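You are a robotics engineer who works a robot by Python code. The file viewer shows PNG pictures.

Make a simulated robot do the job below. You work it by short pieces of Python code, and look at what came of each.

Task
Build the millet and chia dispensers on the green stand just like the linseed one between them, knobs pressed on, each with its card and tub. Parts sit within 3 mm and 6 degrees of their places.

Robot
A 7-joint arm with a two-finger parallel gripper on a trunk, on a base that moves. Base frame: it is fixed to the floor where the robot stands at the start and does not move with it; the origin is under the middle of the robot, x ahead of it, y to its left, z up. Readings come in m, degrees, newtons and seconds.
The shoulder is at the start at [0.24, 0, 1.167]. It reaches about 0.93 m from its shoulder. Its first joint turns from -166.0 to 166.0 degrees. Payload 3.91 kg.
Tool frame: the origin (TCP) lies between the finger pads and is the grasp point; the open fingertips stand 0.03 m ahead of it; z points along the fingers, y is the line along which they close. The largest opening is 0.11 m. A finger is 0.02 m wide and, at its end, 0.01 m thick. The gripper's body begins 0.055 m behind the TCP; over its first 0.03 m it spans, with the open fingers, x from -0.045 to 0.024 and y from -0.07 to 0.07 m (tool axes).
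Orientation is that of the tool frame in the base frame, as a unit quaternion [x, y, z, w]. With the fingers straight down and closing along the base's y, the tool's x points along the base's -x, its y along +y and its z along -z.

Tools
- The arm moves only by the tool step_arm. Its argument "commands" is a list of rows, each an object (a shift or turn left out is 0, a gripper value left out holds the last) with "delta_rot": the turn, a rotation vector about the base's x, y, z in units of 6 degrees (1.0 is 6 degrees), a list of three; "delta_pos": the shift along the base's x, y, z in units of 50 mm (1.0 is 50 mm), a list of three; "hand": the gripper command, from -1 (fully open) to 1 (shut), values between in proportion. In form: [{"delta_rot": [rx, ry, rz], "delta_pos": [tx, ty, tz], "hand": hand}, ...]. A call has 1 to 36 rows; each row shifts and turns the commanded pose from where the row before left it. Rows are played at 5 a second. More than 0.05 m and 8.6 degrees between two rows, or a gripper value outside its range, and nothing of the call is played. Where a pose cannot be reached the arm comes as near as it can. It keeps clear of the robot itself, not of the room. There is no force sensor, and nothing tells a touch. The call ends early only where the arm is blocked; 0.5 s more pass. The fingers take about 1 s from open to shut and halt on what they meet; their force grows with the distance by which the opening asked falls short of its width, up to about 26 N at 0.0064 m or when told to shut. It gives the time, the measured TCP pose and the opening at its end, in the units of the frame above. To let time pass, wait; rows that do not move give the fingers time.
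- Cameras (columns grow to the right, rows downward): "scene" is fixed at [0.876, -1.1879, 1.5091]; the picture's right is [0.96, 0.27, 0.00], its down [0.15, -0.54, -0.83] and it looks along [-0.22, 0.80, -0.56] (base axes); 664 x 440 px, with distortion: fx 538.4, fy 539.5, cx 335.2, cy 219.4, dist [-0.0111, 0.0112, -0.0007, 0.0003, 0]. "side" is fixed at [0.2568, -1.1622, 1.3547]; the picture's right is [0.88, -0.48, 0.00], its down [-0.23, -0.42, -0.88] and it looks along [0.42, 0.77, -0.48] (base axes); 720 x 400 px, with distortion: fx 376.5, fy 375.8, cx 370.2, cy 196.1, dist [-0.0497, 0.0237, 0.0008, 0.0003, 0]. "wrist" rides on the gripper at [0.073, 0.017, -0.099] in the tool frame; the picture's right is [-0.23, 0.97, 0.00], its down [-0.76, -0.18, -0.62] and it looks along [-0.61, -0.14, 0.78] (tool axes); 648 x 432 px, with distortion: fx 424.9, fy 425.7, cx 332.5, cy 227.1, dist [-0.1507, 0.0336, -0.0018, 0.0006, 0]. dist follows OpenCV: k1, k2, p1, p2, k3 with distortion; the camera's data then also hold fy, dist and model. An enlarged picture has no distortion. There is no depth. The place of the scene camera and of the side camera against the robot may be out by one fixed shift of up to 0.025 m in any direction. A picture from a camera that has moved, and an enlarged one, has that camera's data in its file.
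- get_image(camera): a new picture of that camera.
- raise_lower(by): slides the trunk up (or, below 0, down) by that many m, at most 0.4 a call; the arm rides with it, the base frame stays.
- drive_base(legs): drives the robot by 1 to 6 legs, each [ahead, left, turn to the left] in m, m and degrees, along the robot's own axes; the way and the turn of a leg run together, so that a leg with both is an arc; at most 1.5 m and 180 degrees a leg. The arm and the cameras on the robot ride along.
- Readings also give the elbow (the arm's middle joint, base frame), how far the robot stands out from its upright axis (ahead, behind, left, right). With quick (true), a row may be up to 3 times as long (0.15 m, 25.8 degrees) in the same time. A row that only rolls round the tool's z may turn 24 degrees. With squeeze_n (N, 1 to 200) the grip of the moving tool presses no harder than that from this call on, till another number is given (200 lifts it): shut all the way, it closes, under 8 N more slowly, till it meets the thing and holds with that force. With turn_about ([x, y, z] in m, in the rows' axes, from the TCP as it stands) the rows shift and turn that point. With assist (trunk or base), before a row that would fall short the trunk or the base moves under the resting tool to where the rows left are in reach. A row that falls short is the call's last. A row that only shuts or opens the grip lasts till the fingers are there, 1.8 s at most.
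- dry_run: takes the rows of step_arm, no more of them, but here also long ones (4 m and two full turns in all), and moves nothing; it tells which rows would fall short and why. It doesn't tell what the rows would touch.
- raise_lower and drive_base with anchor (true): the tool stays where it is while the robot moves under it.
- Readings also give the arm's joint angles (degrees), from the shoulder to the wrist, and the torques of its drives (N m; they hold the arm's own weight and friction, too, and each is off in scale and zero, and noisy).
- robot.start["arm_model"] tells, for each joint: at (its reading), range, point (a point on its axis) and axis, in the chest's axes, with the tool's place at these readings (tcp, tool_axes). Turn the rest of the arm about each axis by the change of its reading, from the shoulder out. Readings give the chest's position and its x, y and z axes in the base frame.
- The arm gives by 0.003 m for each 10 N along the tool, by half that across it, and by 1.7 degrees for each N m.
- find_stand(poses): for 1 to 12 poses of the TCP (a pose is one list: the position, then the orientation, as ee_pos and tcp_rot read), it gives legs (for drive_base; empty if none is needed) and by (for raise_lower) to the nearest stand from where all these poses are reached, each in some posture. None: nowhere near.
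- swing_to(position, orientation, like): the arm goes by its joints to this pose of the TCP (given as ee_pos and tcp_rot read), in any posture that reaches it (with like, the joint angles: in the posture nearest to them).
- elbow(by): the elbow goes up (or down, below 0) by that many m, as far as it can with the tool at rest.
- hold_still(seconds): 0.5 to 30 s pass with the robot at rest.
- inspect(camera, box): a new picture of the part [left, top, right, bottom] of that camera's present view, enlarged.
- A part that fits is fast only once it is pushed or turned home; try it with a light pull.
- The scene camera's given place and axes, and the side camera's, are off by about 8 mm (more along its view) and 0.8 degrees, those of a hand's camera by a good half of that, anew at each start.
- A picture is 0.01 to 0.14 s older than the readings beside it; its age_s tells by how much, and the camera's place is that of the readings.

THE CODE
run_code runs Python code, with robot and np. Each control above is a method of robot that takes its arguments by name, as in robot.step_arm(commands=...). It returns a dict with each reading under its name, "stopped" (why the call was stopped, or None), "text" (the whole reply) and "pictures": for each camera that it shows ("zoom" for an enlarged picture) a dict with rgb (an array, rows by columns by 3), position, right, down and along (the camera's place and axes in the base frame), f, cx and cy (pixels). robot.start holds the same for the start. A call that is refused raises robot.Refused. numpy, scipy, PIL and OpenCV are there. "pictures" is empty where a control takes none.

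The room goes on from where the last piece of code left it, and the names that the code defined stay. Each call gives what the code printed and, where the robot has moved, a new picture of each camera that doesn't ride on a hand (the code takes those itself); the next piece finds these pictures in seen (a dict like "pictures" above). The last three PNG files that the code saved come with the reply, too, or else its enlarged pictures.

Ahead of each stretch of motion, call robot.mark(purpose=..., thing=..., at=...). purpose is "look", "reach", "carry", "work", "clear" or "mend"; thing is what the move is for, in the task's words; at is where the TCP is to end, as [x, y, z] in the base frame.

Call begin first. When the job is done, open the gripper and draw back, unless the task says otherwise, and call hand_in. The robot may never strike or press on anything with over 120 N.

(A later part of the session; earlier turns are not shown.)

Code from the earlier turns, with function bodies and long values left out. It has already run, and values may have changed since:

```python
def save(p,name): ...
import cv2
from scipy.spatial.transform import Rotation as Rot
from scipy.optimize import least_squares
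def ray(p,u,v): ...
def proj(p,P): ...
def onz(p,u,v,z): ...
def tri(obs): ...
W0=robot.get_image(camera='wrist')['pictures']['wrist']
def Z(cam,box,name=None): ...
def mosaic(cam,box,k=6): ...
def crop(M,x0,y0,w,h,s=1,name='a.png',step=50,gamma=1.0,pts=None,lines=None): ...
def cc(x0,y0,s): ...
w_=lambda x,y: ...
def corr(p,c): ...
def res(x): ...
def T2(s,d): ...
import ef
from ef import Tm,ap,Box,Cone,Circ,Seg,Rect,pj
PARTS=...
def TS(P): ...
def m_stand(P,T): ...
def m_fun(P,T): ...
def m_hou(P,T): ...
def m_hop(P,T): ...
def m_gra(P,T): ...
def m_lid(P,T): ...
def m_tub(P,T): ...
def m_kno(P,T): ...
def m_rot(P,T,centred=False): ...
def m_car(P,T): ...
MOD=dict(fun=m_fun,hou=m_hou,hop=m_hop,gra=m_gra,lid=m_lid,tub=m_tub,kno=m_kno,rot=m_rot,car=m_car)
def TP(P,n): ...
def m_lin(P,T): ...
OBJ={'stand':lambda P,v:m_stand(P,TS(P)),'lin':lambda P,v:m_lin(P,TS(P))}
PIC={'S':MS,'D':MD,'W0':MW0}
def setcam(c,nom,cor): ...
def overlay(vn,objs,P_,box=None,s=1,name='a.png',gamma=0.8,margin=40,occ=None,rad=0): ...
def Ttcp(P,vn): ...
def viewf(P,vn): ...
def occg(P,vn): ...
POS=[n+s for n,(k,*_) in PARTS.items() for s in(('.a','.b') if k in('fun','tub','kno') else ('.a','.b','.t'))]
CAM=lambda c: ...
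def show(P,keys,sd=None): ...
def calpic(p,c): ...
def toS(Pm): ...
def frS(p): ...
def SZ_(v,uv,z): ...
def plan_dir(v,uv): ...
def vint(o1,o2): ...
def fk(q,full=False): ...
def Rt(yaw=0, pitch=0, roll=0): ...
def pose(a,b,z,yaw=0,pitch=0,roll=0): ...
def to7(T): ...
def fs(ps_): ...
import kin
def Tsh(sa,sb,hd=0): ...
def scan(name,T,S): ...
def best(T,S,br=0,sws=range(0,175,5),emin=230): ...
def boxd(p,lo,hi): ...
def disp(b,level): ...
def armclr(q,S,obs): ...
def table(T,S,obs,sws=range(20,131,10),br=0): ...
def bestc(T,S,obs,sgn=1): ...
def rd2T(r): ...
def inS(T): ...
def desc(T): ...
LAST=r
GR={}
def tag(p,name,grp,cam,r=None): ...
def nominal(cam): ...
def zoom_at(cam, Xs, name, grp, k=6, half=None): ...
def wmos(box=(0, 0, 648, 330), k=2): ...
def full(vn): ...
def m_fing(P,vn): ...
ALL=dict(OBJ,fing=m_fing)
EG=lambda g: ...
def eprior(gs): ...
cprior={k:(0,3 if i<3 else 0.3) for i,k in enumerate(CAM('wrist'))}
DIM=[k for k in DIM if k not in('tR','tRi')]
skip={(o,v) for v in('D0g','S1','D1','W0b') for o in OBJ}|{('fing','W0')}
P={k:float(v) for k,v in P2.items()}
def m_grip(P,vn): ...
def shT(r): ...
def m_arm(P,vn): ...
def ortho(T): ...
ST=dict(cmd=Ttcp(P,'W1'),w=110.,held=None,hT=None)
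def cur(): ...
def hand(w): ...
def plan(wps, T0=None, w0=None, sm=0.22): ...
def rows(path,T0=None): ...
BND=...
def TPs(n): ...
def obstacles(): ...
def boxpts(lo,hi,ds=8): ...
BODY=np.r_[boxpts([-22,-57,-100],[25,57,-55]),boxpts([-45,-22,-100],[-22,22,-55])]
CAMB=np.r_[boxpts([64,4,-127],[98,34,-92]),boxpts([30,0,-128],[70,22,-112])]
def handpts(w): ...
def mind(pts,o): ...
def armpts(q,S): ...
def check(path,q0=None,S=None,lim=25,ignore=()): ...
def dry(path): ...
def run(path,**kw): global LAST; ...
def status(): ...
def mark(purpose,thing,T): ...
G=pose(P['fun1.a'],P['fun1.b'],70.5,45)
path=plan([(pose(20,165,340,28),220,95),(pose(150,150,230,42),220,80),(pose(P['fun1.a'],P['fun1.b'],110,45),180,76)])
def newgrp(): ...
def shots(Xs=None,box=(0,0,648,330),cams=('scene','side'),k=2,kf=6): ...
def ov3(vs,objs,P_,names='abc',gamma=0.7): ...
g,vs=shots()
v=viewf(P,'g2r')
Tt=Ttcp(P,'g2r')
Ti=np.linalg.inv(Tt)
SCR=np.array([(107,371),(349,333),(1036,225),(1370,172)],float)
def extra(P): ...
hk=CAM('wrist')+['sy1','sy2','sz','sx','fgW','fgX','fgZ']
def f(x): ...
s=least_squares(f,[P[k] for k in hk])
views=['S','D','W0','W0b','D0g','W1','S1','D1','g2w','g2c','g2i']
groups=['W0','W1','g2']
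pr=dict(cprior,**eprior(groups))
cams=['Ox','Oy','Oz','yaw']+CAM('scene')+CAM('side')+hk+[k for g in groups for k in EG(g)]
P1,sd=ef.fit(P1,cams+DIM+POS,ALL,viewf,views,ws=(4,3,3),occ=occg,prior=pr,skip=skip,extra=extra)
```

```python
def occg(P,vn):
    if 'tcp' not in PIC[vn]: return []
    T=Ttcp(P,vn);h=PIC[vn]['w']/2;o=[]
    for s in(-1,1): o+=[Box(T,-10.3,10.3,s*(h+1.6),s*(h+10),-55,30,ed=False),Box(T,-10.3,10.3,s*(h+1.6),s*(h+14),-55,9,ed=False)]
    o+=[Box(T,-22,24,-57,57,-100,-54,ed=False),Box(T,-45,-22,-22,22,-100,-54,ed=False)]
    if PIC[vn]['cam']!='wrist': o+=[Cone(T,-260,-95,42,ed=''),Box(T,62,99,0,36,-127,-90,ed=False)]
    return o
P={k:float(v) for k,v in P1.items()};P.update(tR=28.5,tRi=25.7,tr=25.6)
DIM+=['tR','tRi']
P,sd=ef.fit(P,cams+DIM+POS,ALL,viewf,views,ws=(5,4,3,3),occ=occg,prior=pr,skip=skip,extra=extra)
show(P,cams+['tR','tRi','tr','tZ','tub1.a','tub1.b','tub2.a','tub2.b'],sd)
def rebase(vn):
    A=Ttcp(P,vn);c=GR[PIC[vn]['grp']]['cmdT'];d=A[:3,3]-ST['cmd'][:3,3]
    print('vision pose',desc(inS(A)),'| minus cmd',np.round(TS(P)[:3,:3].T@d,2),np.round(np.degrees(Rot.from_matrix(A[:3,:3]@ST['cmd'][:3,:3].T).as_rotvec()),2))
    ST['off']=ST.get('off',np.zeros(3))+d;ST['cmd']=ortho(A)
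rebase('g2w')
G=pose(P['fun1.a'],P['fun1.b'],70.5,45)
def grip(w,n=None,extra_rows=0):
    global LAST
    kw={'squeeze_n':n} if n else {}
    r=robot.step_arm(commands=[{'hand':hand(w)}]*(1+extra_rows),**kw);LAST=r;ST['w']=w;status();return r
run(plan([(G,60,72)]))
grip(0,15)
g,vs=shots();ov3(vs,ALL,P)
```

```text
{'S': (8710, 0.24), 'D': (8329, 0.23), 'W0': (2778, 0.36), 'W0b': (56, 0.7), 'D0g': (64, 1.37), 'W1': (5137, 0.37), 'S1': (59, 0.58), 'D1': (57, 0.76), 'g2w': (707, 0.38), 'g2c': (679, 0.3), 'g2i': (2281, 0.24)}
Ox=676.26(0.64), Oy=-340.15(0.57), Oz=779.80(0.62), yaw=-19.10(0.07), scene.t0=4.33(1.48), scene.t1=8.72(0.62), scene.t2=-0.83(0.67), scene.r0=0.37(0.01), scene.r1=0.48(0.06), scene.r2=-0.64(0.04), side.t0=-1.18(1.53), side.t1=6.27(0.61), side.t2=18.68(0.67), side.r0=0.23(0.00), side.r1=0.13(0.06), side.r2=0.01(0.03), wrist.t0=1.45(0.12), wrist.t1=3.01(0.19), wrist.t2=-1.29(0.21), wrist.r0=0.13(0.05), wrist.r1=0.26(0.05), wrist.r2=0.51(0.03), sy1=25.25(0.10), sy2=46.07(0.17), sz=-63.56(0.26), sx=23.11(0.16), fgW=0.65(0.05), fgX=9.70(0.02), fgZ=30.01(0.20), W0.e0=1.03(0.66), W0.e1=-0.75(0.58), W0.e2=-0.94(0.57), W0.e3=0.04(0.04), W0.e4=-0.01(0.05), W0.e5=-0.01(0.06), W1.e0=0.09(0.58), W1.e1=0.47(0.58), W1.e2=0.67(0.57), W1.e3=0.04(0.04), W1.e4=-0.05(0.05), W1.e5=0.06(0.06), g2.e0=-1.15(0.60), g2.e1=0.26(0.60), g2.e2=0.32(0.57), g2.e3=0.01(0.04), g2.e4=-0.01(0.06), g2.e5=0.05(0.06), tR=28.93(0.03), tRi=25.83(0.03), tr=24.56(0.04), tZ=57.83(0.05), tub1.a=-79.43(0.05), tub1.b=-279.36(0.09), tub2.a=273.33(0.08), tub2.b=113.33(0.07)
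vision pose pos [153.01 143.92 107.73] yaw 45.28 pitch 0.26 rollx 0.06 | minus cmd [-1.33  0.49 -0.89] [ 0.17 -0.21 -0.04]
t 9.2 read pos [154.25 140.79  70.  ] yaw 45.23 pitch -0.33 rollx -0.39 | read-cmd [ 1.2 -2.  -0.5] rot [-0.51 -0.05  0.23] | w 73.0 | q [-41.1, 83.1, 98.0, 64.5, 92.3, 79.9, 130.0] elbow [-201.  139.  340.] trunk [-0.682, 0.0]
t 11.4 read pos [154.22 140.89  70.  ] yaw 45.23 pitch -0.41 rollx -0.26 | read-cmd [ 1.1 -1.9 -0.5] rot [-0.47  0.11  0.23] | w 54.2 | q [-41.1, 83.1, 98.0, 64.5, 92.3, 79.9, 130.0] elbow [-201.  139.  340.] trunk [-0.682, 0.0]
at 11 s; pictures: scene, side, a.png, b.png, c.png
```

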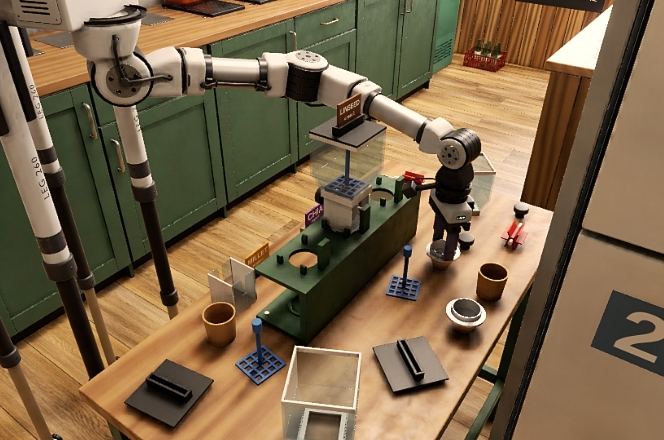

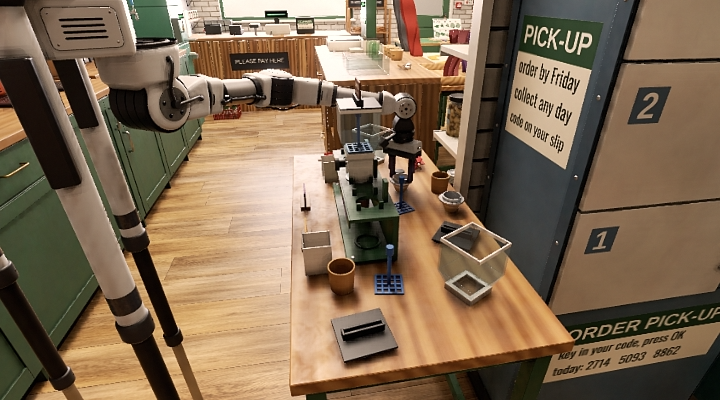

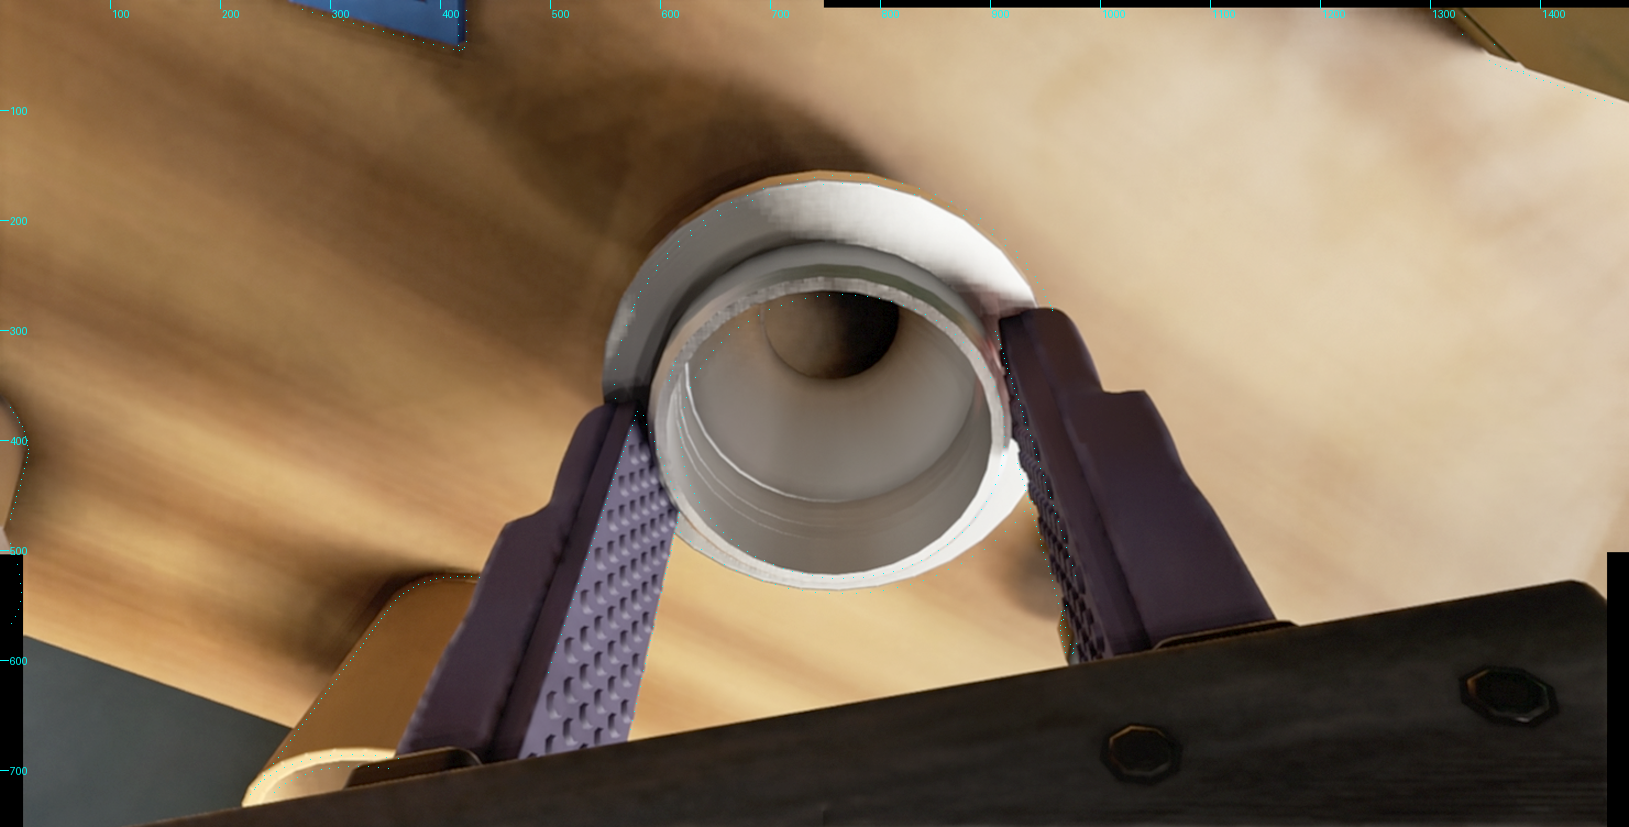

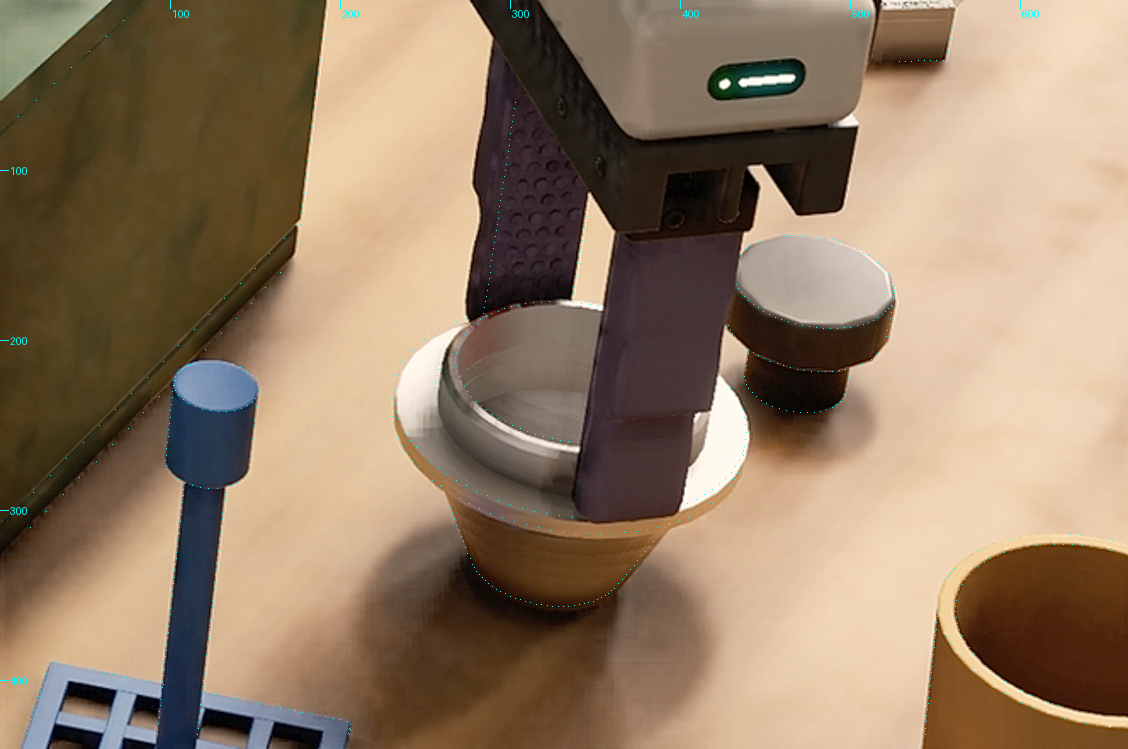

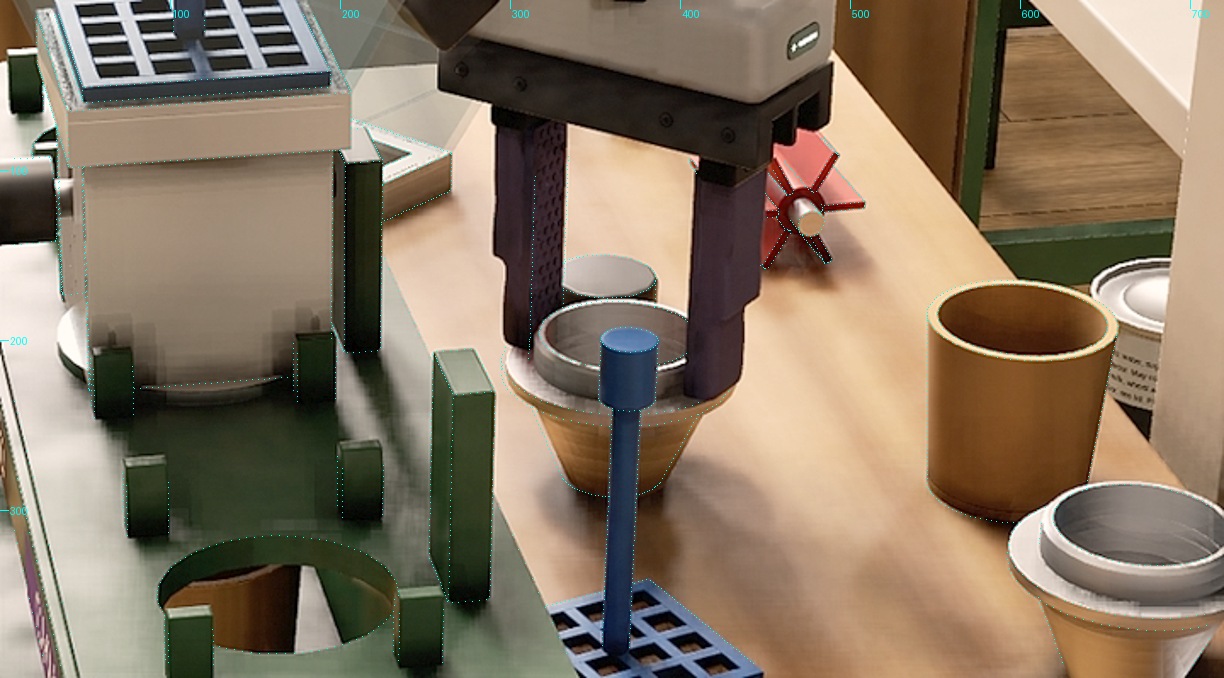

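```python
def P6(n): return [n+s for s in('.a','.b','.z','.rx','.ry','.t')]
def setpose(n,T):
    e=Rot.from_matrix(T[:3,:3]).as_euler('ZYX',degrees=True);P.update(zip(P6(n),map(float,[*T[:3,3],e[2],e[1],e[0]])))
ROUND=('fun','tub','kno')
def locate(g,vs,parts=(),ws=(12,8,5,4,3),sp=2.,sr=1.5,objs=None,quiet=False):
    global P
    if ST['held']:
        setpose(ST['held'],inS(Ttcp(P,vs[0]))@ST['hT']);parts=list(parts)+[ST['held']]
    fr=EG(g)+[k for n in parts for k in P6(n) if not(k.endswith('.t') and PARTS[n][0] in ROUND and abs(P[n+'.ry'])+abs(P[n+'.rx'])<45)]
    pr_={k:(P[k],sp if k[-2:] in('.a','.b','.z') else sr) for k in fr};pr_.update({k:(0,1.5 if i<3 else 0.3) for i,k in enumerate(EG(g))})
    P,sd=ef.fit(P,fr,objs or ALL,viewf,vs,ws=ws,occ=occg,prior=pr_)
    A=inS(Ttcp(P,vs[0]));c=inS(GR[g]['cmdT'])
    print('tool',desc(A),'| minus cmd',np.round(A[:3,3]-c[:3,3],2),np.round(np.degrees(Rot.from_matrix(A[:3,:3]@c[:3,:3].T).as_rotvec()),2),'e',np.round([P[k] for k in EG(g)],2),'sd',np.round([sd[k] for k in EG(g)],2))
    for n in parts: show(P,P6(n),sd)
    if ST['held']:
        ST['hT']=np.linalg.inv(A)@TPs(ST['held']);print('in hand',np.round(ST['hT'][:3,3],2),'z axis',np.round(ST['hT'][:3,2],3),'x axis',np.round(ST['hT'][:3,0],3))
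    return A
def take(n,vn):
    ST['held']=n;ST['hT']=np.linalg.inv(inS(Ttcp(P,vn)))@TPs(n);ST['gw']=LAST['grip_width']*1000
take('fun1',vs[0]);A=locate(g,vs)
c=cur()
HC=pose(0,-135,206,0)
wps=[(pose(153,143,130,45),120),(pose(120,175,255,40),200),(pose(-60,165,265,25),220),(pose(-150,60,265,10),220),(pose(-150,-90,265,0),220),(pose(-60,-140,250,0),200),(pose(-3,-135,230,0),150),(HC,80)]
path=plan(wps);q=check(path,lim=40);check(plan([(pose(0,-135,161,0),60)],HC,0),q,lim=40)
```

```text
{'g3w': (430, 0.56), 'g3c': (700, 0.24), 'g3i': (2224, 0.3)}
tool pos [154.55 141.69  70.47] yaw 45.23 pitch -0.24 rollx -0.31 | minus cmd [ 1.45 -1.14 -0.03] [-0.39 -0.06  0.23] e [ 0.57  0.65  0.46  0.03 -0.18 -0.  ] sd [0.07 0.1  0.09 0.05 0.07 0.03]
fun1.a=154.28(0.09), fun1.b=141.76(0.11), fun1.z=0.03(0.07), fun1.rx=0.05(0.11), fun1.ry=-0.06(0.11), fun1.t=0.00
in hand [-0.15  0.63 70.44] z axis [ 0.005 -0.005 -1.   ] x axis [-0.704 -0.71  -0.   ]
rows 27 | near: held-posts -5@24, held-table 1@0, held-pegs 1@24, held-stand 10@26, body-lin 20@20, arm-lin 24@26, cam-posts 26@2, fing-posts 32@26, fing-pegs 34@26, held-lin 34@16, held-kno1 34@3, cam-pegs 35@0, body-stand 35@0, fing-lin 37@20, cam-stand 39@0 | q_end [-45.  99.  91. 122.  83.  84. 122.] elbow [-221.  150.  443.] margins [78. 22. 49.  4. 71. 21. 29.] err 0.0
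rows 9 | near: held-stand -5@3, held-posts -3@0, held-pegs 1@0, fing-stand 6@8, arm-lin 9@8, fing-pegs 11@5, body-lin 28@0, fing-posts 32@0, body-posts 37@8 | q_end [-44.  96.  97. 122.  88.  81. 122.] elbow [-216.  150.  421.] margins [119.  25.  50.  25.  76.  31.  50.] err 0.0
at 11 s; pictures: none, as the robot has not moved
```

```python
tag(Z('scene',[280,30,500,176]),'Sa','g3','scene');tag(Z('side',[230,50,440,166]),'Da','g3','side')
def m_arm(P,vn):
    r=GR[PIC[vn]['grp']];S=shT(r);T,E,W,_,R3,R4=kin.fk(r['joint angles']);T3=np.eye(4);T3[:3,:3]=R3;T4=np.eye(4);T4[:3,:3]=R4;T4[:3,3]=W
    return [Cone(S@T3,-360,-100,45,op=False),Cone(S@T4,0,120,35,op=False),Cone(S@T4,120,240,35,op=False),Cone(S@T4,240,360,35,op=False),Cone(S@T,-205,-100,35,op=False)]
overlay('Sa',{'g':m_arm},P,full('Sa'),2,'a.png',0.7,rad=1);overlay('Da',{'g':m_arm},P,full('Da'),2,'b.png',0.7,rad=1)
```

```text
at 11 s; pictures: a.png, b.png
```

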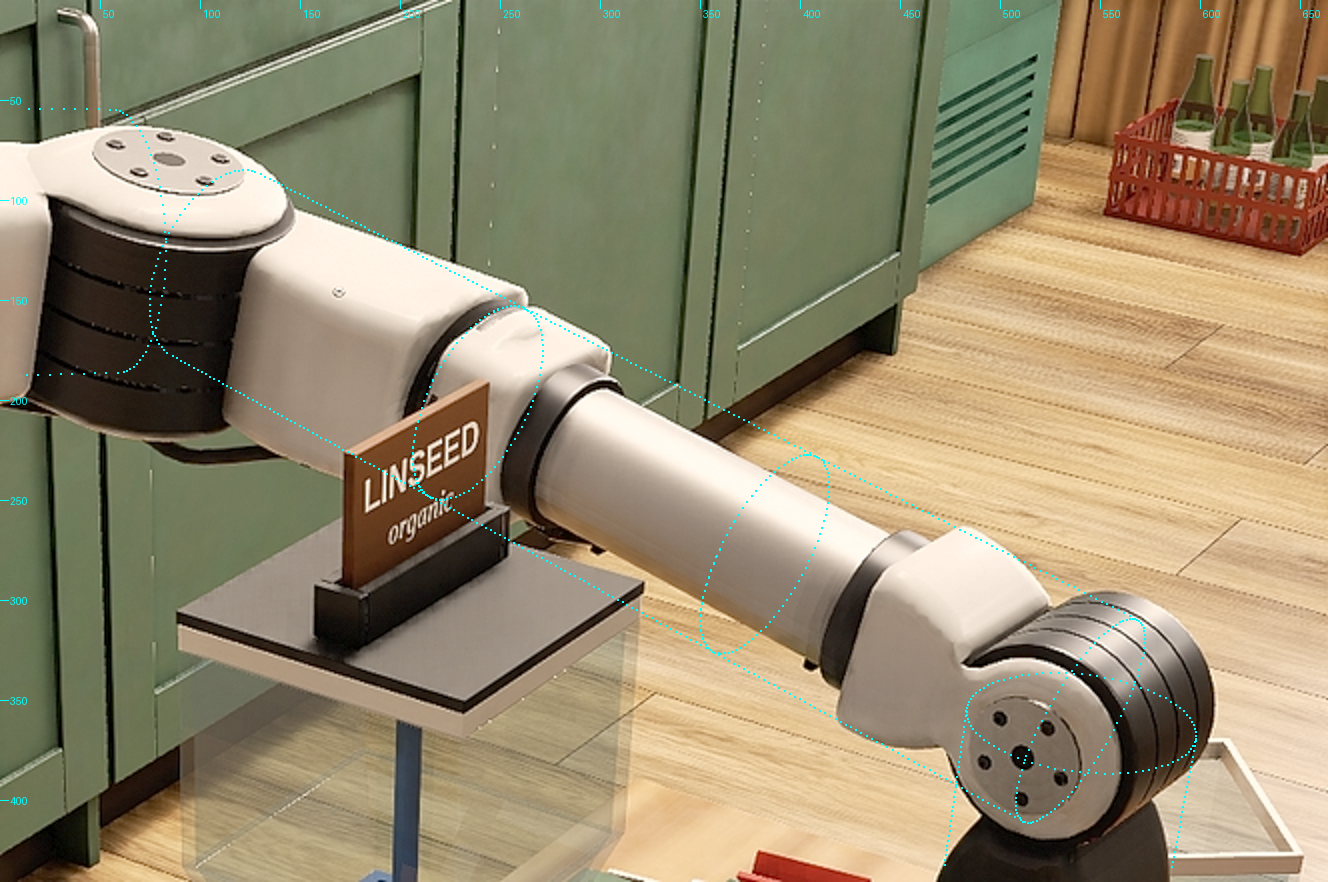

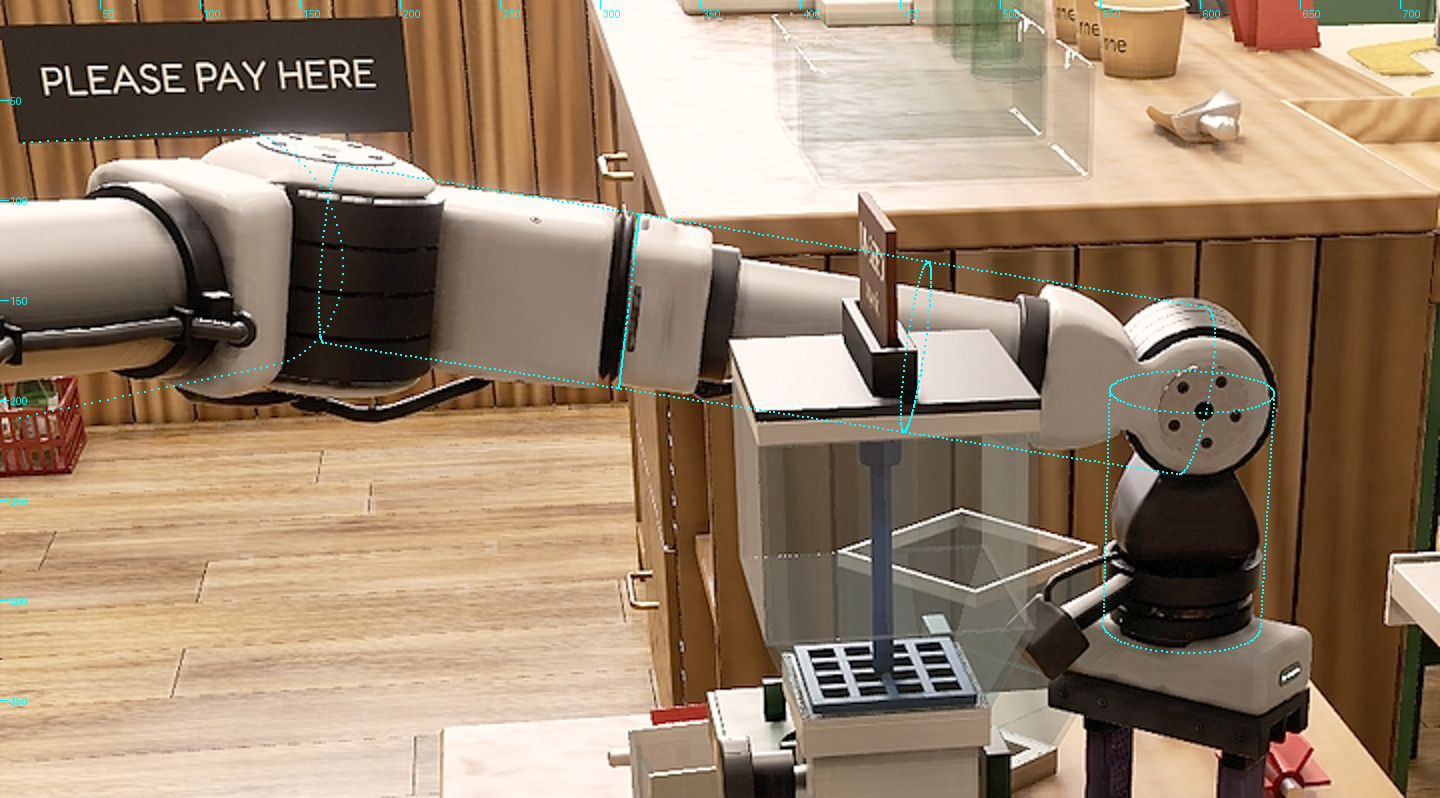

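```python
def armpts(q,S):
    T,E,W,_,R3,R4=kin.fk(q);t=np.linspace(0,1,25)[:,None];E1=R3@[0,0,-360.];E2=W+R4@[0,0,360.];s=360*(1-t[:,0])
    p=np.r_[t*E1,E2+t*(W-E2),W+t*95*T[:3,2],[E]];r=np.r_[[44]*25,np.where(s<85,41,np.where(s<200,32,43)),[37]*25,52]
    return np.c_[ap(S,p),r]
def ringpts(prof):
    th=np.arange(24)*np.pi/12;return np.concatenate([np.c_[r*np.cos(th),r*np.sin(th),0*th+z] for z,r in prof])
HP=dict(fun=ringpts([(0,16),(10,20),(20,24),(28,27),(34,27),(35,36),(39,36),(49,27)]),tub=ringpts([(z,24.6+z*4.4/58) for z in np.linspace(0,58,8)]),kno=ringpts([(0,11),(8,11),(16,17.3),(27.5,17.3)]))
def heldpts():
    k=PARTS[ST['held']][0];return HP[k] if k in HP else np.concatenate([boxpts(lo,hi) for lo,hi in BND[k]])
import inspect as _i
def check(path,q0=None,S=None,lim=25,ignore=()):
    q=np.array(LAST['joint angles'] if q0 is None else q0,float);S=inS(shT(LAST)) if S is None else S;Si=np.linalg.inv(S);ob=obstacles();rep={};mm=np.full(7,999.);emax=0
    pv=None;dense=[];hp=heldpts() if ST['held'] else None
    for i,(T,w) in enumerate(path):
        if pv is not None:
            for f in(1/3,2/3): Tm_=ortho(pv*(1-f)+T*f);dense.append((i,Tm_,w))
        dense.append((i,T,w));pv=T
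    for i,T,w in dense:
        q,e=kin.track(q,Si@T,4);mm=np.minimum(mm,kin.margin(q));emax=max(emax,e)
        parts={'arm':armpts(q,S),'body':ap(T,BODY),'cam':ap(T,CAMB),'fing':ap(T,handpts(w if ST['held'] is None else max(w,ST.get('gw',0))))}
        if ST['held']: parts['held']=ap(T@ST['hT'],hp)
        for pn,pts in parts.items():
            for on,o in ob.items():
                if on in ignore: continue
                d=mind(pts,o)
                if d<lim and d<rep.get((pn,on),(1e9,))[0]: rep[(pn,on)]=(d,i)
    print('rows',len(path),'| near:',', '.join('%s-%s %.0f@%d'%(*k,*v) for k,v in sorted(rep.items(),key=lambda x:x[1][0])),'| q_end',np.round(q),'elbow',np.round(ap(S,kin.fk(q)[1])),'margins',np.round(mm),'err %.1f'%emax)
    return q
c=cur();HC=pose(-1,-135,203,0)
wps=[(pose(c[0,3],c[1,3],130,45),120),(pose(120,180,255,40),200),(pose(-60,170,265,25),220),(pose(-155,60,268,10),220),(pose(-155,-100,268,0),220),(pose(-60,-150,250,0),200),(pose(-5,-136,226,0),150),(HC,60)]
path=plan(wps);q=check(path,lim=35)
if dry(path):
    mark('carry','funnel to the chia place',pose(0,-135,161));run(path)
    g,vs=shots([0,-135,150]);A=locate(g,vs);ov3(vs,ALL,P)
    check(plan([(pose(0,-135,161,0),60)]),lim=40)
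```

```text
rows 29 | near: held-table 1@0, held-posts 3@28, held-stand 7@28, held-pegs 16@28, arm-lin 24@28, body-lin 26@14, cam-posts 26@2, fing-pegs 31@28, fing-posts 33@28, cam-pegs 35@0 | q_end [-45. 100.  92. 122.  83.  83. 122.] elbow [-221.  150.  446.] margins [77. 21. 49.  2. 71. 21. 29.] err 0.0
dry: every row is in reach
t 17.5 read pos [   0.44 -136.52  203.1 ] yaw -0.01 pitch -0.07 rollx -0.25 | read-cmd [ 1.4 -1.5  0.1] rot [-0.25  0.07 -0.01] | w 54.3 | q [-44.7, 98.8, 91.1, 122.2, 82.9, 84.3, 122.2] elbow [-219.  152.  440.] trunk [-0.682, 0.0]
{'g4w': (1334, 0.6), 'g4c': (849, 0.42), 'g4i': (1969, 0.36)}
tool pos [   0.43 -136.24  202.31] yaw 0.02 pitch -0.07 rollx -0.43 | minus cmd [ 1.43 -1.24 -0.69] [-0.43  0.07  0.02] e [ 0.08  0.27 -0.79 -0.17  0.05  0.03] sd [0.04 0.04 0.04 0.02 0.01 0.01]
fun1.a=-0.04(0.07), fun1.b=-135.55(0.08), fun1.z=133.26(0.04), fun1.rx=0.29(0.10), fun1.ry=-0.14(0.09), fun1.t=-45.23
in hand [ 0.39  1.21 69.05] z axis [ 0.006 -0.009 -1.   ] x axis [-0.704 -0.71   0.002]
rows 8 | near: held-stand -4@6, held-pegs 2@4, held-posts 3@7, fing-stand 6@7, fing-pegs 11@4, arm-lin 11@7, body-lin 28@2, fing-posts 32@7, body-posts 37@7 | q_end [-44.  96.  96. 122.  88.  82. 122.] elbow [-217.  150.  418.] margins [119.  25.  51.  25.  76.  31.  50.] err 0.0
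at 18 s; pictures: scene, side, a.png, b.png, c.png
```

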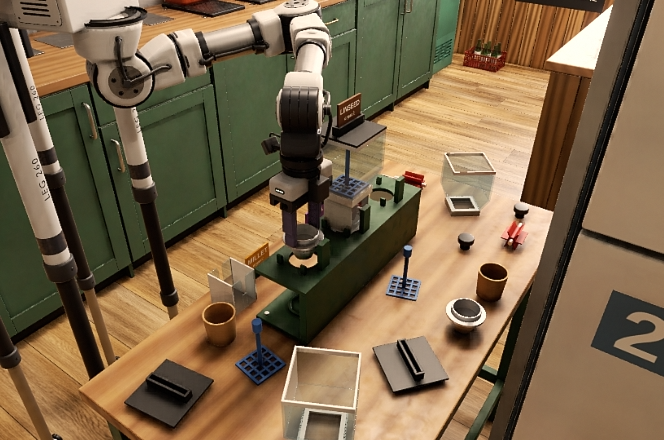

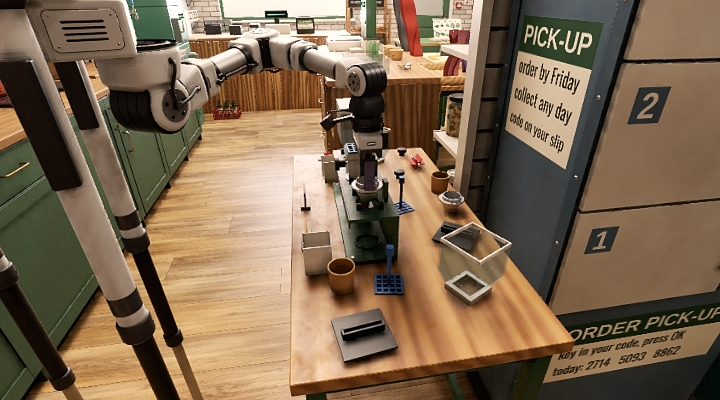

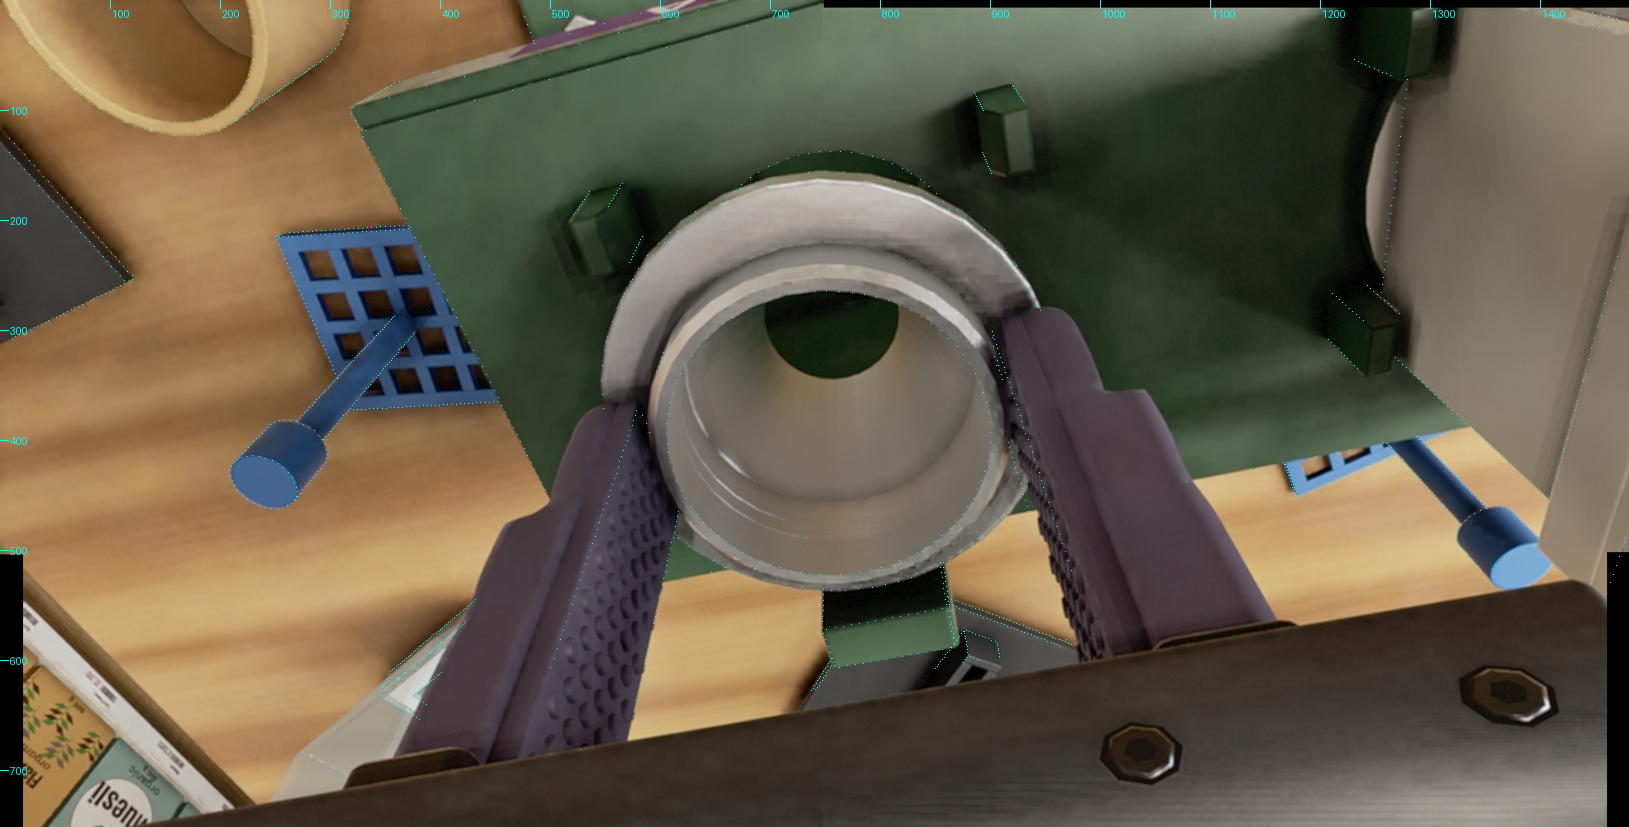

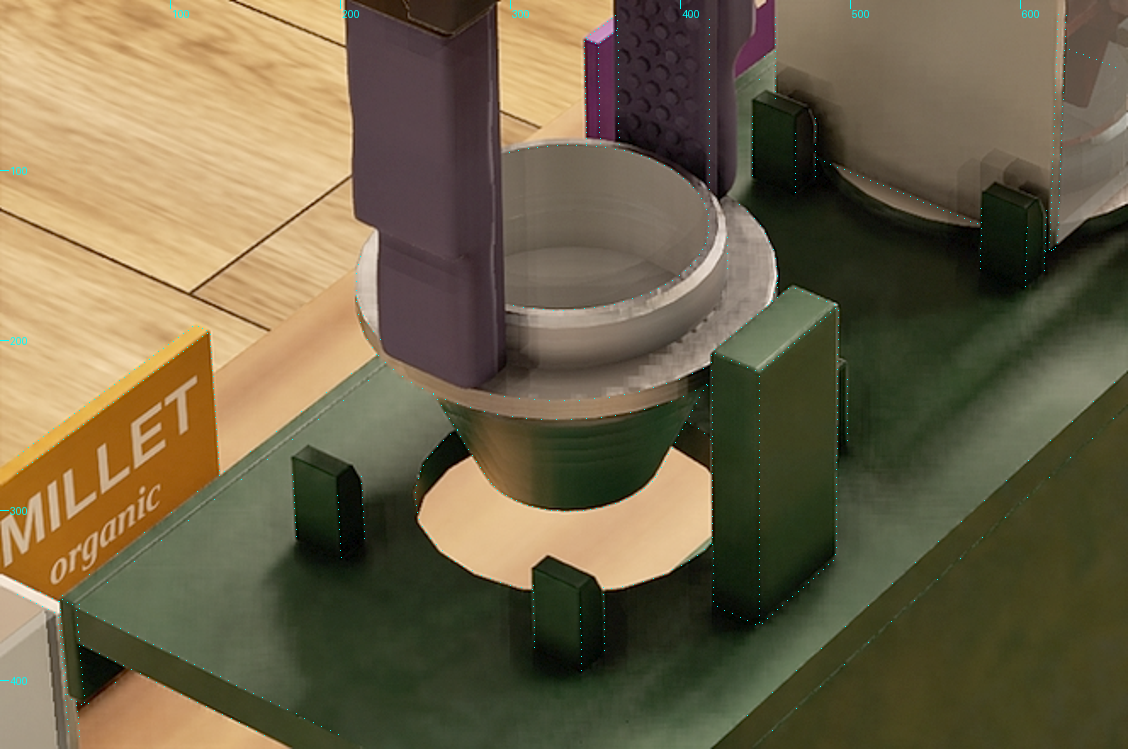

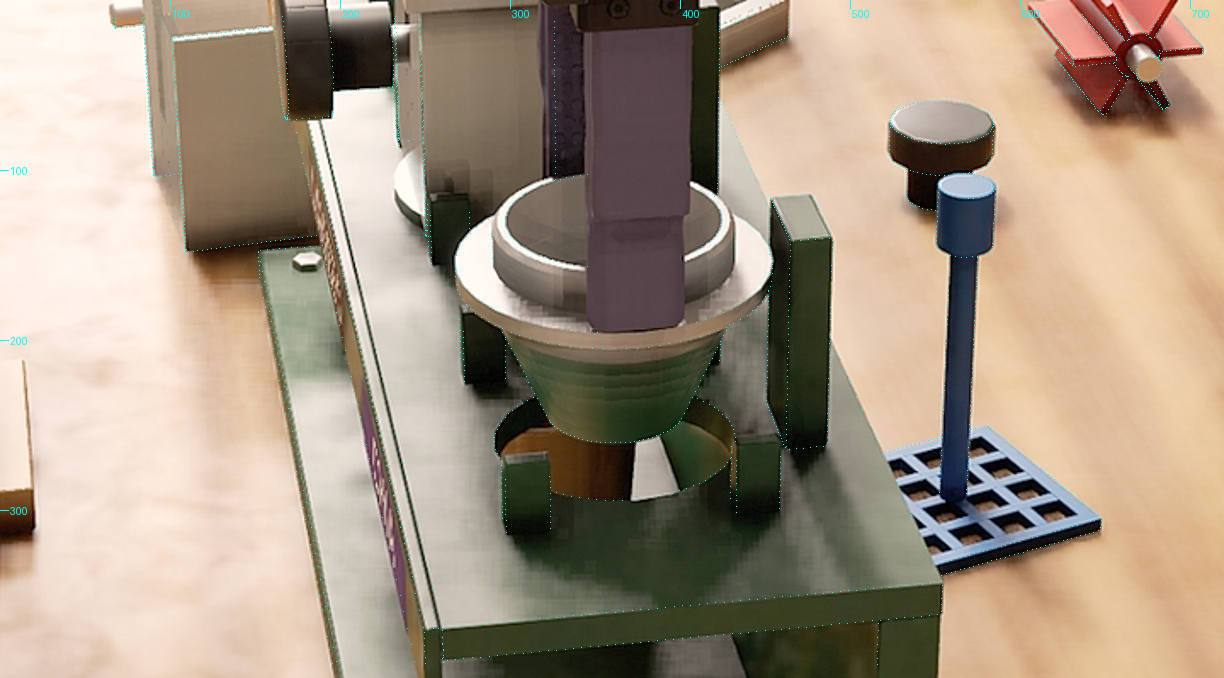

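```python
def camT(p):
    T=np.eye(4);T[:3,:3]=np.stack([p['right'],p['down'],p['along']],1);T[:3,3]=np.array(p['position'])*1000;return ortho(T)
HE=[]
for n in['W0','W1','g2w','g2r','g3w','g4w']:
    p=PIC[n];T=np.eye(4);T[:3,:3]=Rot.from_quat(p['tcp'][1]).as_matrix();T[:3,3]=p['tcp'][0]*1000;H=np.linalg.inv(T)@camT(p);HE.append(H)
    print(n,np.round(H[:3,3],2),np.round(np.degrees(Rot.from_matrix(H[:3,:3]@HE[0][:3,:3].T).as_rotvec()),2))
r=robot.get_image(camera='wrist');print(r.keys(),r['text'])
```

```text
W0 [ 72.3   17.8  -99.12] [0. 0. 0.]
W1 [ 72.13  17.38 -97.52] [0.01 0.02 0.14]
g2w [ 71.7   16.32 -98.1 ] [-0.12 -0.06  0.03]
g2r [ 71.7   16.32 -98.1 ] [-0.12 -0.06  0.03]
g3w [ 72.13  16.99 -97.86] [-0.06  0.12  0.06]
g4w [ 72.63  17.   -99.38] [-0.27  0.16  0.06]
dict_keys(['stopped', 'text', 'taken', 'pictures']) taken
at 18 s; pictures: none, as the robot has not moved
```

```python
H0=np.eye(4);H0[:3,3]=np.mean([h[:3,3] for h in HE],0);H0[:3,:3]=Rot.from_matrix([h[:3,:3] for h in HE]).mean().as_matrix()
def viewf(P,vn):
    p=PIC[vn];c=p['cam']
    if c=='wrist': T=Ttcp(P,vn)@H0
    else:
        if 'T' not in p: p['T']=camT(p)
        T=p['T']
    C=T[:3,3]+T[:3,:3]@np.array([P[c+'.t%d'%i] for i in range(3)]);A=T[:3,:3]@cv2.Rodrigues(np.radians([P[c+'.r%d'%i] for i in range(3)]))[0]
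    return dict(C=C,A=A,f=p['f'],fy=p.get('fy',p['f']),cx=p['cx'],cy=p['cy'],dist=p.get('dist'),rgb=p['rgb'],src=p)
def Ttcp(P,vn):
    p=PIC[vn]
    if 'Tt' not in p:
        t,q=p['tcp'];T=np.eye(4);T[:3,:3]=Rot.from_quat(q).as_matrix();T[:3,3]=np.array(t)*1000;p['Tt']=T
    T=p['Tt'].copy();g=p.get('grp',vn);e=np.array([P.get(g+'.e%d'%i,0.) for i in range(6)],float)
    T[:3,:3]=cv2.Rodrigues(np.radians(e[3:]))[0]@T[:3,:3];T[:3,3]+=e[:3];return T
def calpic(p,c):
    PIC['_']=dict(p,cam=c);PIC['_'].pop('T',None);v=viewf(P,'_');q=dict(p);q['position']=v['C']/1000;q['right'],q['down'],q['along']=v['A'].T;return q
VER={n:[] for n in PARTS}   # (last group index it holds for, key prefix)
def gidx(vn):
    g=PIC[vn].get('grp',vn);return int(g[1:]) if g[0]=='g' else 0
def key(n,vn):
    i=gidx(vn)
    for j,k in VER[n]:
        if i<=j: return k
    return n
def archive(n,upto,vals=None):
    k='%s@%d'%(n,upto);VER[n].append((upto,k));P.update(zip(P6(k),vals if vals is not None else [P[x] for x in P6(n)]));return k
archive('fun1',2,[153.1,142.83,0,0,0,0]);archive('fun1',3,[154.28,141.76,0,0,0,0])
for n,(k,*_) in PARTS.items(): OBJ[n]=(lambda n,k:lambda P,v:MOD[k](P,TP(P,key(n,v))))(n,k)
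ALL=dict(OBJ,fing=m_fing)
POS=[k.replace('fun1','fun1@2') for k in POS]
views=['S','D','W0','W0b','D0g','W1','S1','D1']+[g+c for g in('g2','g3','g4') for c in'wci']
groups=['W0','W1','g2','g3','g4'];pr=dict(cprior,**{k:(0,0.7 if i<3 else 0.12) for g in groups for i,k in enumerate(EG(g))});pr['pitch']=(135,0.02)
ek=[k for g in groups for k in EG(g)]
# start: the hand camera as it was in g2
def f(x):
    Q=dict(P);Q.update(zip(hk,x));return np.r_[extra(Q),[(Q[k]-cprior[k][0])/cprior[k][1] for k in hk if k in cprior],[(Q[k]-P[k])/0.05 for k in hk[3:6]],(Q['fgW']-0.4)/0.1]
s=least_squares(f,[P[k] for k in hk]);P.update(zip(hk,s.x));show(P,hk)
cams=['Ox','Oy','Oz','yaw']+CAM('scene')+CAM('side')+hk+ek
mv=P6('fun1')[:5]+P6('fun1@3')[:5]
P1,sd=ef.fit(P,cams+mv,ALL,viewf,views,ws=(10,8,6,4),occ=occg,prior=pr,skip=skip,extra=extra)
P1,sd=ef.fit(P1,cams+mv+DIM+POS,ALL,viewf,views,ws=(4,3,3),occ=occg,prior=pr,skip=skip,extra=extra)
show(P1,cams+mv,sd);print(np.round(extra(P1),1))
for vn in('g3w','g4w'):
    h=np.linalg.inv(Ttcp(P1,vn))@TP(P1,key('fun1',vn));print(np.round(h[:3,3],2),np.round(h[:3,2],4))
for vn in('W0','W1','g2w','g3w','g4w'):
    d=camT(PIC[vn])@np.linalg.inv(H0);A=Ttcp(P1,vn);print(vn,'camera-reading minus fit',np.round(d[:3,3]-A[:3,3],2),np.round(np.degrees(Rot.from_matrix(d[:3,:3]@A[:3,:3].T).as_rotvec()),2))
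```

```text
wrist.t0=0.82, wrist.t1=3.19, wrist.t2=0.58, wrist.r0=0.11, wrist.r1=0.30, wrist.r2=0.50, sy1=24.86, sy2=45.35, sz=-62.98, sx=23.15, fgW=0.41, fgX=9.61, fgZ=30.01
{'S': (8757, 0.25), 'D': (8350, 0.24), 'W0': (2832, 0.37), 'W0b': (103, 0.53), 'D0g': (66, 0.12), 'W1': (5113, 0.37), 'S1': (63, 0.47), 'D1': (66, 0.37), 'g2w': (708, 0.44), 'g2c': (680, 0.27), 'g2i': (2285, 0.26), 'g3w': (432, 0.43), 'g3c': (711, 0.23), 'g3i': (2223, 0.26), 'g4w': (1337, 0.61), 'g4c': (852, 0.41), 'g4i': (1991, 0.35)}
{'S': (8717, 0.25), 'D': (8332, 0.23), 'W0': (2788, 0.37), 'W0b': (100, 0.49), 'D0g': (65, 0.17), 'W1': (5063, 0.37), 'S1': (63, 0.44), 'D1': (66, 0.4), 'g2w': (699, 0.42), 'g2c': (679, 0.24), 'g2i': (2282, 0.25), 'g3w': (435, 0.42), 'g3c': (710, 0.21), 'g3i': (2220, 0.25), 'g4w': (1322, 0.49), 'g4c': (851, 0.35), 'g4i': (1984, 0.31)}
Ox=676.87(0.33), Oy=-341.06(0.32), Oz=780.14(0.38), yaw=-19.01(0.05), scene.t0=6.03(0.89), scene.t1=9.09(0.38), scene.t2=-1.46(0.43), scene.r0=0.37(0.01), scene.r1=0.41(0.04), scene.r2=-0.69(0.03), side.t0=1.30(0.94), side.t1=6.15(0.37), side.t2=18.49(0.42), side.r0=0.23(0.00), side.r1=0.04(0.04), side.r2=-0.04(0.02), wrist.t0=0.85(0.08), wrist.t1=3.62(0.16), wrist.t2=-1.09(0.18), wrist.r0=0.13(0.04), wrist.r1=0.34(0.03), wrist.r2=0.46(0.02), sy1=25.23(0.08), sy2=46.03(0.12), sz=-63.98(0.23), sx=23.12(0.12), fgW=0.83(0.03), fgX=9.81(0.02), fgZ=30.01(0.20), W0.e0=0.41(0.44), W0.e1=-0.47(0.34), W0.e2=-0.32(0.33), W0.e3=-0.09(0.03), W0.e4=-0.03(0.04), W0.e5=0.03(0.05), W1.e0=0.05(0.31), W1.e1=0.14(0.33), W1.e2=-0.11(0.32), W1.e3=-0.08(0.03), W1.e4=-0.04(0.04), W1.e5=-0.03(0.05), g2.e0=-0.67(0.32), g2.e1=-0.29(0.34), g2.e2=0.31(0.32), g2.e3=0.04(0.03), g2.e4=-0.07(0.05), g2.e5=0.06(0.05), g3.e0=0.22(0.32), g3.e1=0.07(0.34), g3.e2=0.05(0.32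), g3.e3=-0.04(0.06), g3.e4=-0.05(0.07), g3.e5=0.01(0.05), g4.e0=-0.02(0.38), g4.e1=0.53(0.33), g4.e2=0.10(0.32), g4.e3=0.04(0.03), g4.e4=0.12(0.04), g4.e5=0.03(0.05), fun1.a=-0.08(0.07), fun1.b=-135.49(0.08), fun1.z=133.22(0.06), fun1.rx=0.29(0.10), fun1.ry=-0.10(0.09), fun1@3.a=154.23(0.10), fun1@3.b=141.61(0.12), fun1@3.z=0.07(0.08), fun1@3.rx=0.00(0.11), fun1@3.ry=-0.01(0.11)
[-0.2 -0.4 -0.2 -0.3 -0.1 -0.1  0.   0.7 -0.9 -1.6 -0.1 -1.9 -0.6 -0. ]
[-0.91  0.17 69.63] [ 0.007 -0.005 -1.   ]
[-0.99  0.18 69.64] [ 0.008 -0.007 -1.   ]
W0 camera-reading minus fit [-0.54  1.2   1.16] [-0.    0.    0.02]
W1 camera-reading minus fit [-0.08 -0.01 -0.67] [-0.02  0.03 -0.05]
g2w camera-reading minus fit [ 1.43  0.02 -0.45] [ 0.03 -0.   -0.04]
g3w camera-reading minus fit [-0.38 -0.2  -0.64] [-0.03  0.12 -0.02]
g4w camera-reading minus fit [-0.59  0.02  0.72] [ 0.17 -0.05 -0.04]
at 18 s; pictures: none, as the robot has not moved
```

```python
P={k:float(v) for k,v in P1.items()}
rebase('g4w');ST['hT']=np.linalg.inv(cur())@TPs('fun1')
def tool_for(Tdes): return Tdes@np.linalg.inv(ST['hT'])
def release(dz=0):
    n=ST['held'];ST['held']=None;return n
Td=Tm((0,-135,89.9),rz=P['fun1.t']);Tg=tool_for(Td);print(desc(Tg))
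up=lambda T,dz:Tm((0,0,dz))@T
run(plan([(up(Tg,12),60),(Tg,20)]))
archive('fun1',ST['n'])
g,vs=shots([0,-135,140]);A=locate(g,vs);ov3(vs,ALL,P)
```

```text
vision pose pos [  -0.84 -135.37  202.86] yaw -0.07 pitch -0.20 rollx -0.25 | minus cmd [ 1.24 -1.03  0.2 ] [-0.17  0.27  0.02]
pos [  -0.42 -134.71  159.55] yaw -0.07 pitch -0.47 rollx -0.39
t 19.8 read pos [   1.87 -134.26  160.16] yaw -0.10 pitch -0.60 rollx -0.57 | read-cmd [2.3 0.5 0.6] rot [-0.18  0.13 -0.03] | w 54.3 | q [-44.1, 95.8, 96.5, 121.8, 87.7, 81.4, 122.0] elbow [-215.  152.  416.] trunk [-0.682, 0.0]
{'g5w': (934, 0.49), 'g5c': (693, 0.41), 'g5i': (1561, 0.29)}
tool pos [  -0.02 -134.8   159.56] yaw -0.04 pitch -0.65 rollx -0.51 | minus cmd [ 0.4  -0.09  0.02] [-0.12  0.18  0.03] e [-1.97  0.11 -0.6   0.07  0.03  0.06] sd [0.03 0.04 0.05 0.02 0.02 0.01]
fun1.a=0.25(0.09), fun1.b=-135.06(0.11), fun1.z=90.11(0.05), fun1.rx=0.00(0.13), fun1.ry=0.07(0.12), fun1.t=-45.27
in hand [-1.05  0.36 69.44] z axis [ 0.01 -0.01 -1.  ] x axis [-0.704 -0.71  -0.   ]
at 20 s; pictures: scene, side, a.png, b.png, c.png
```

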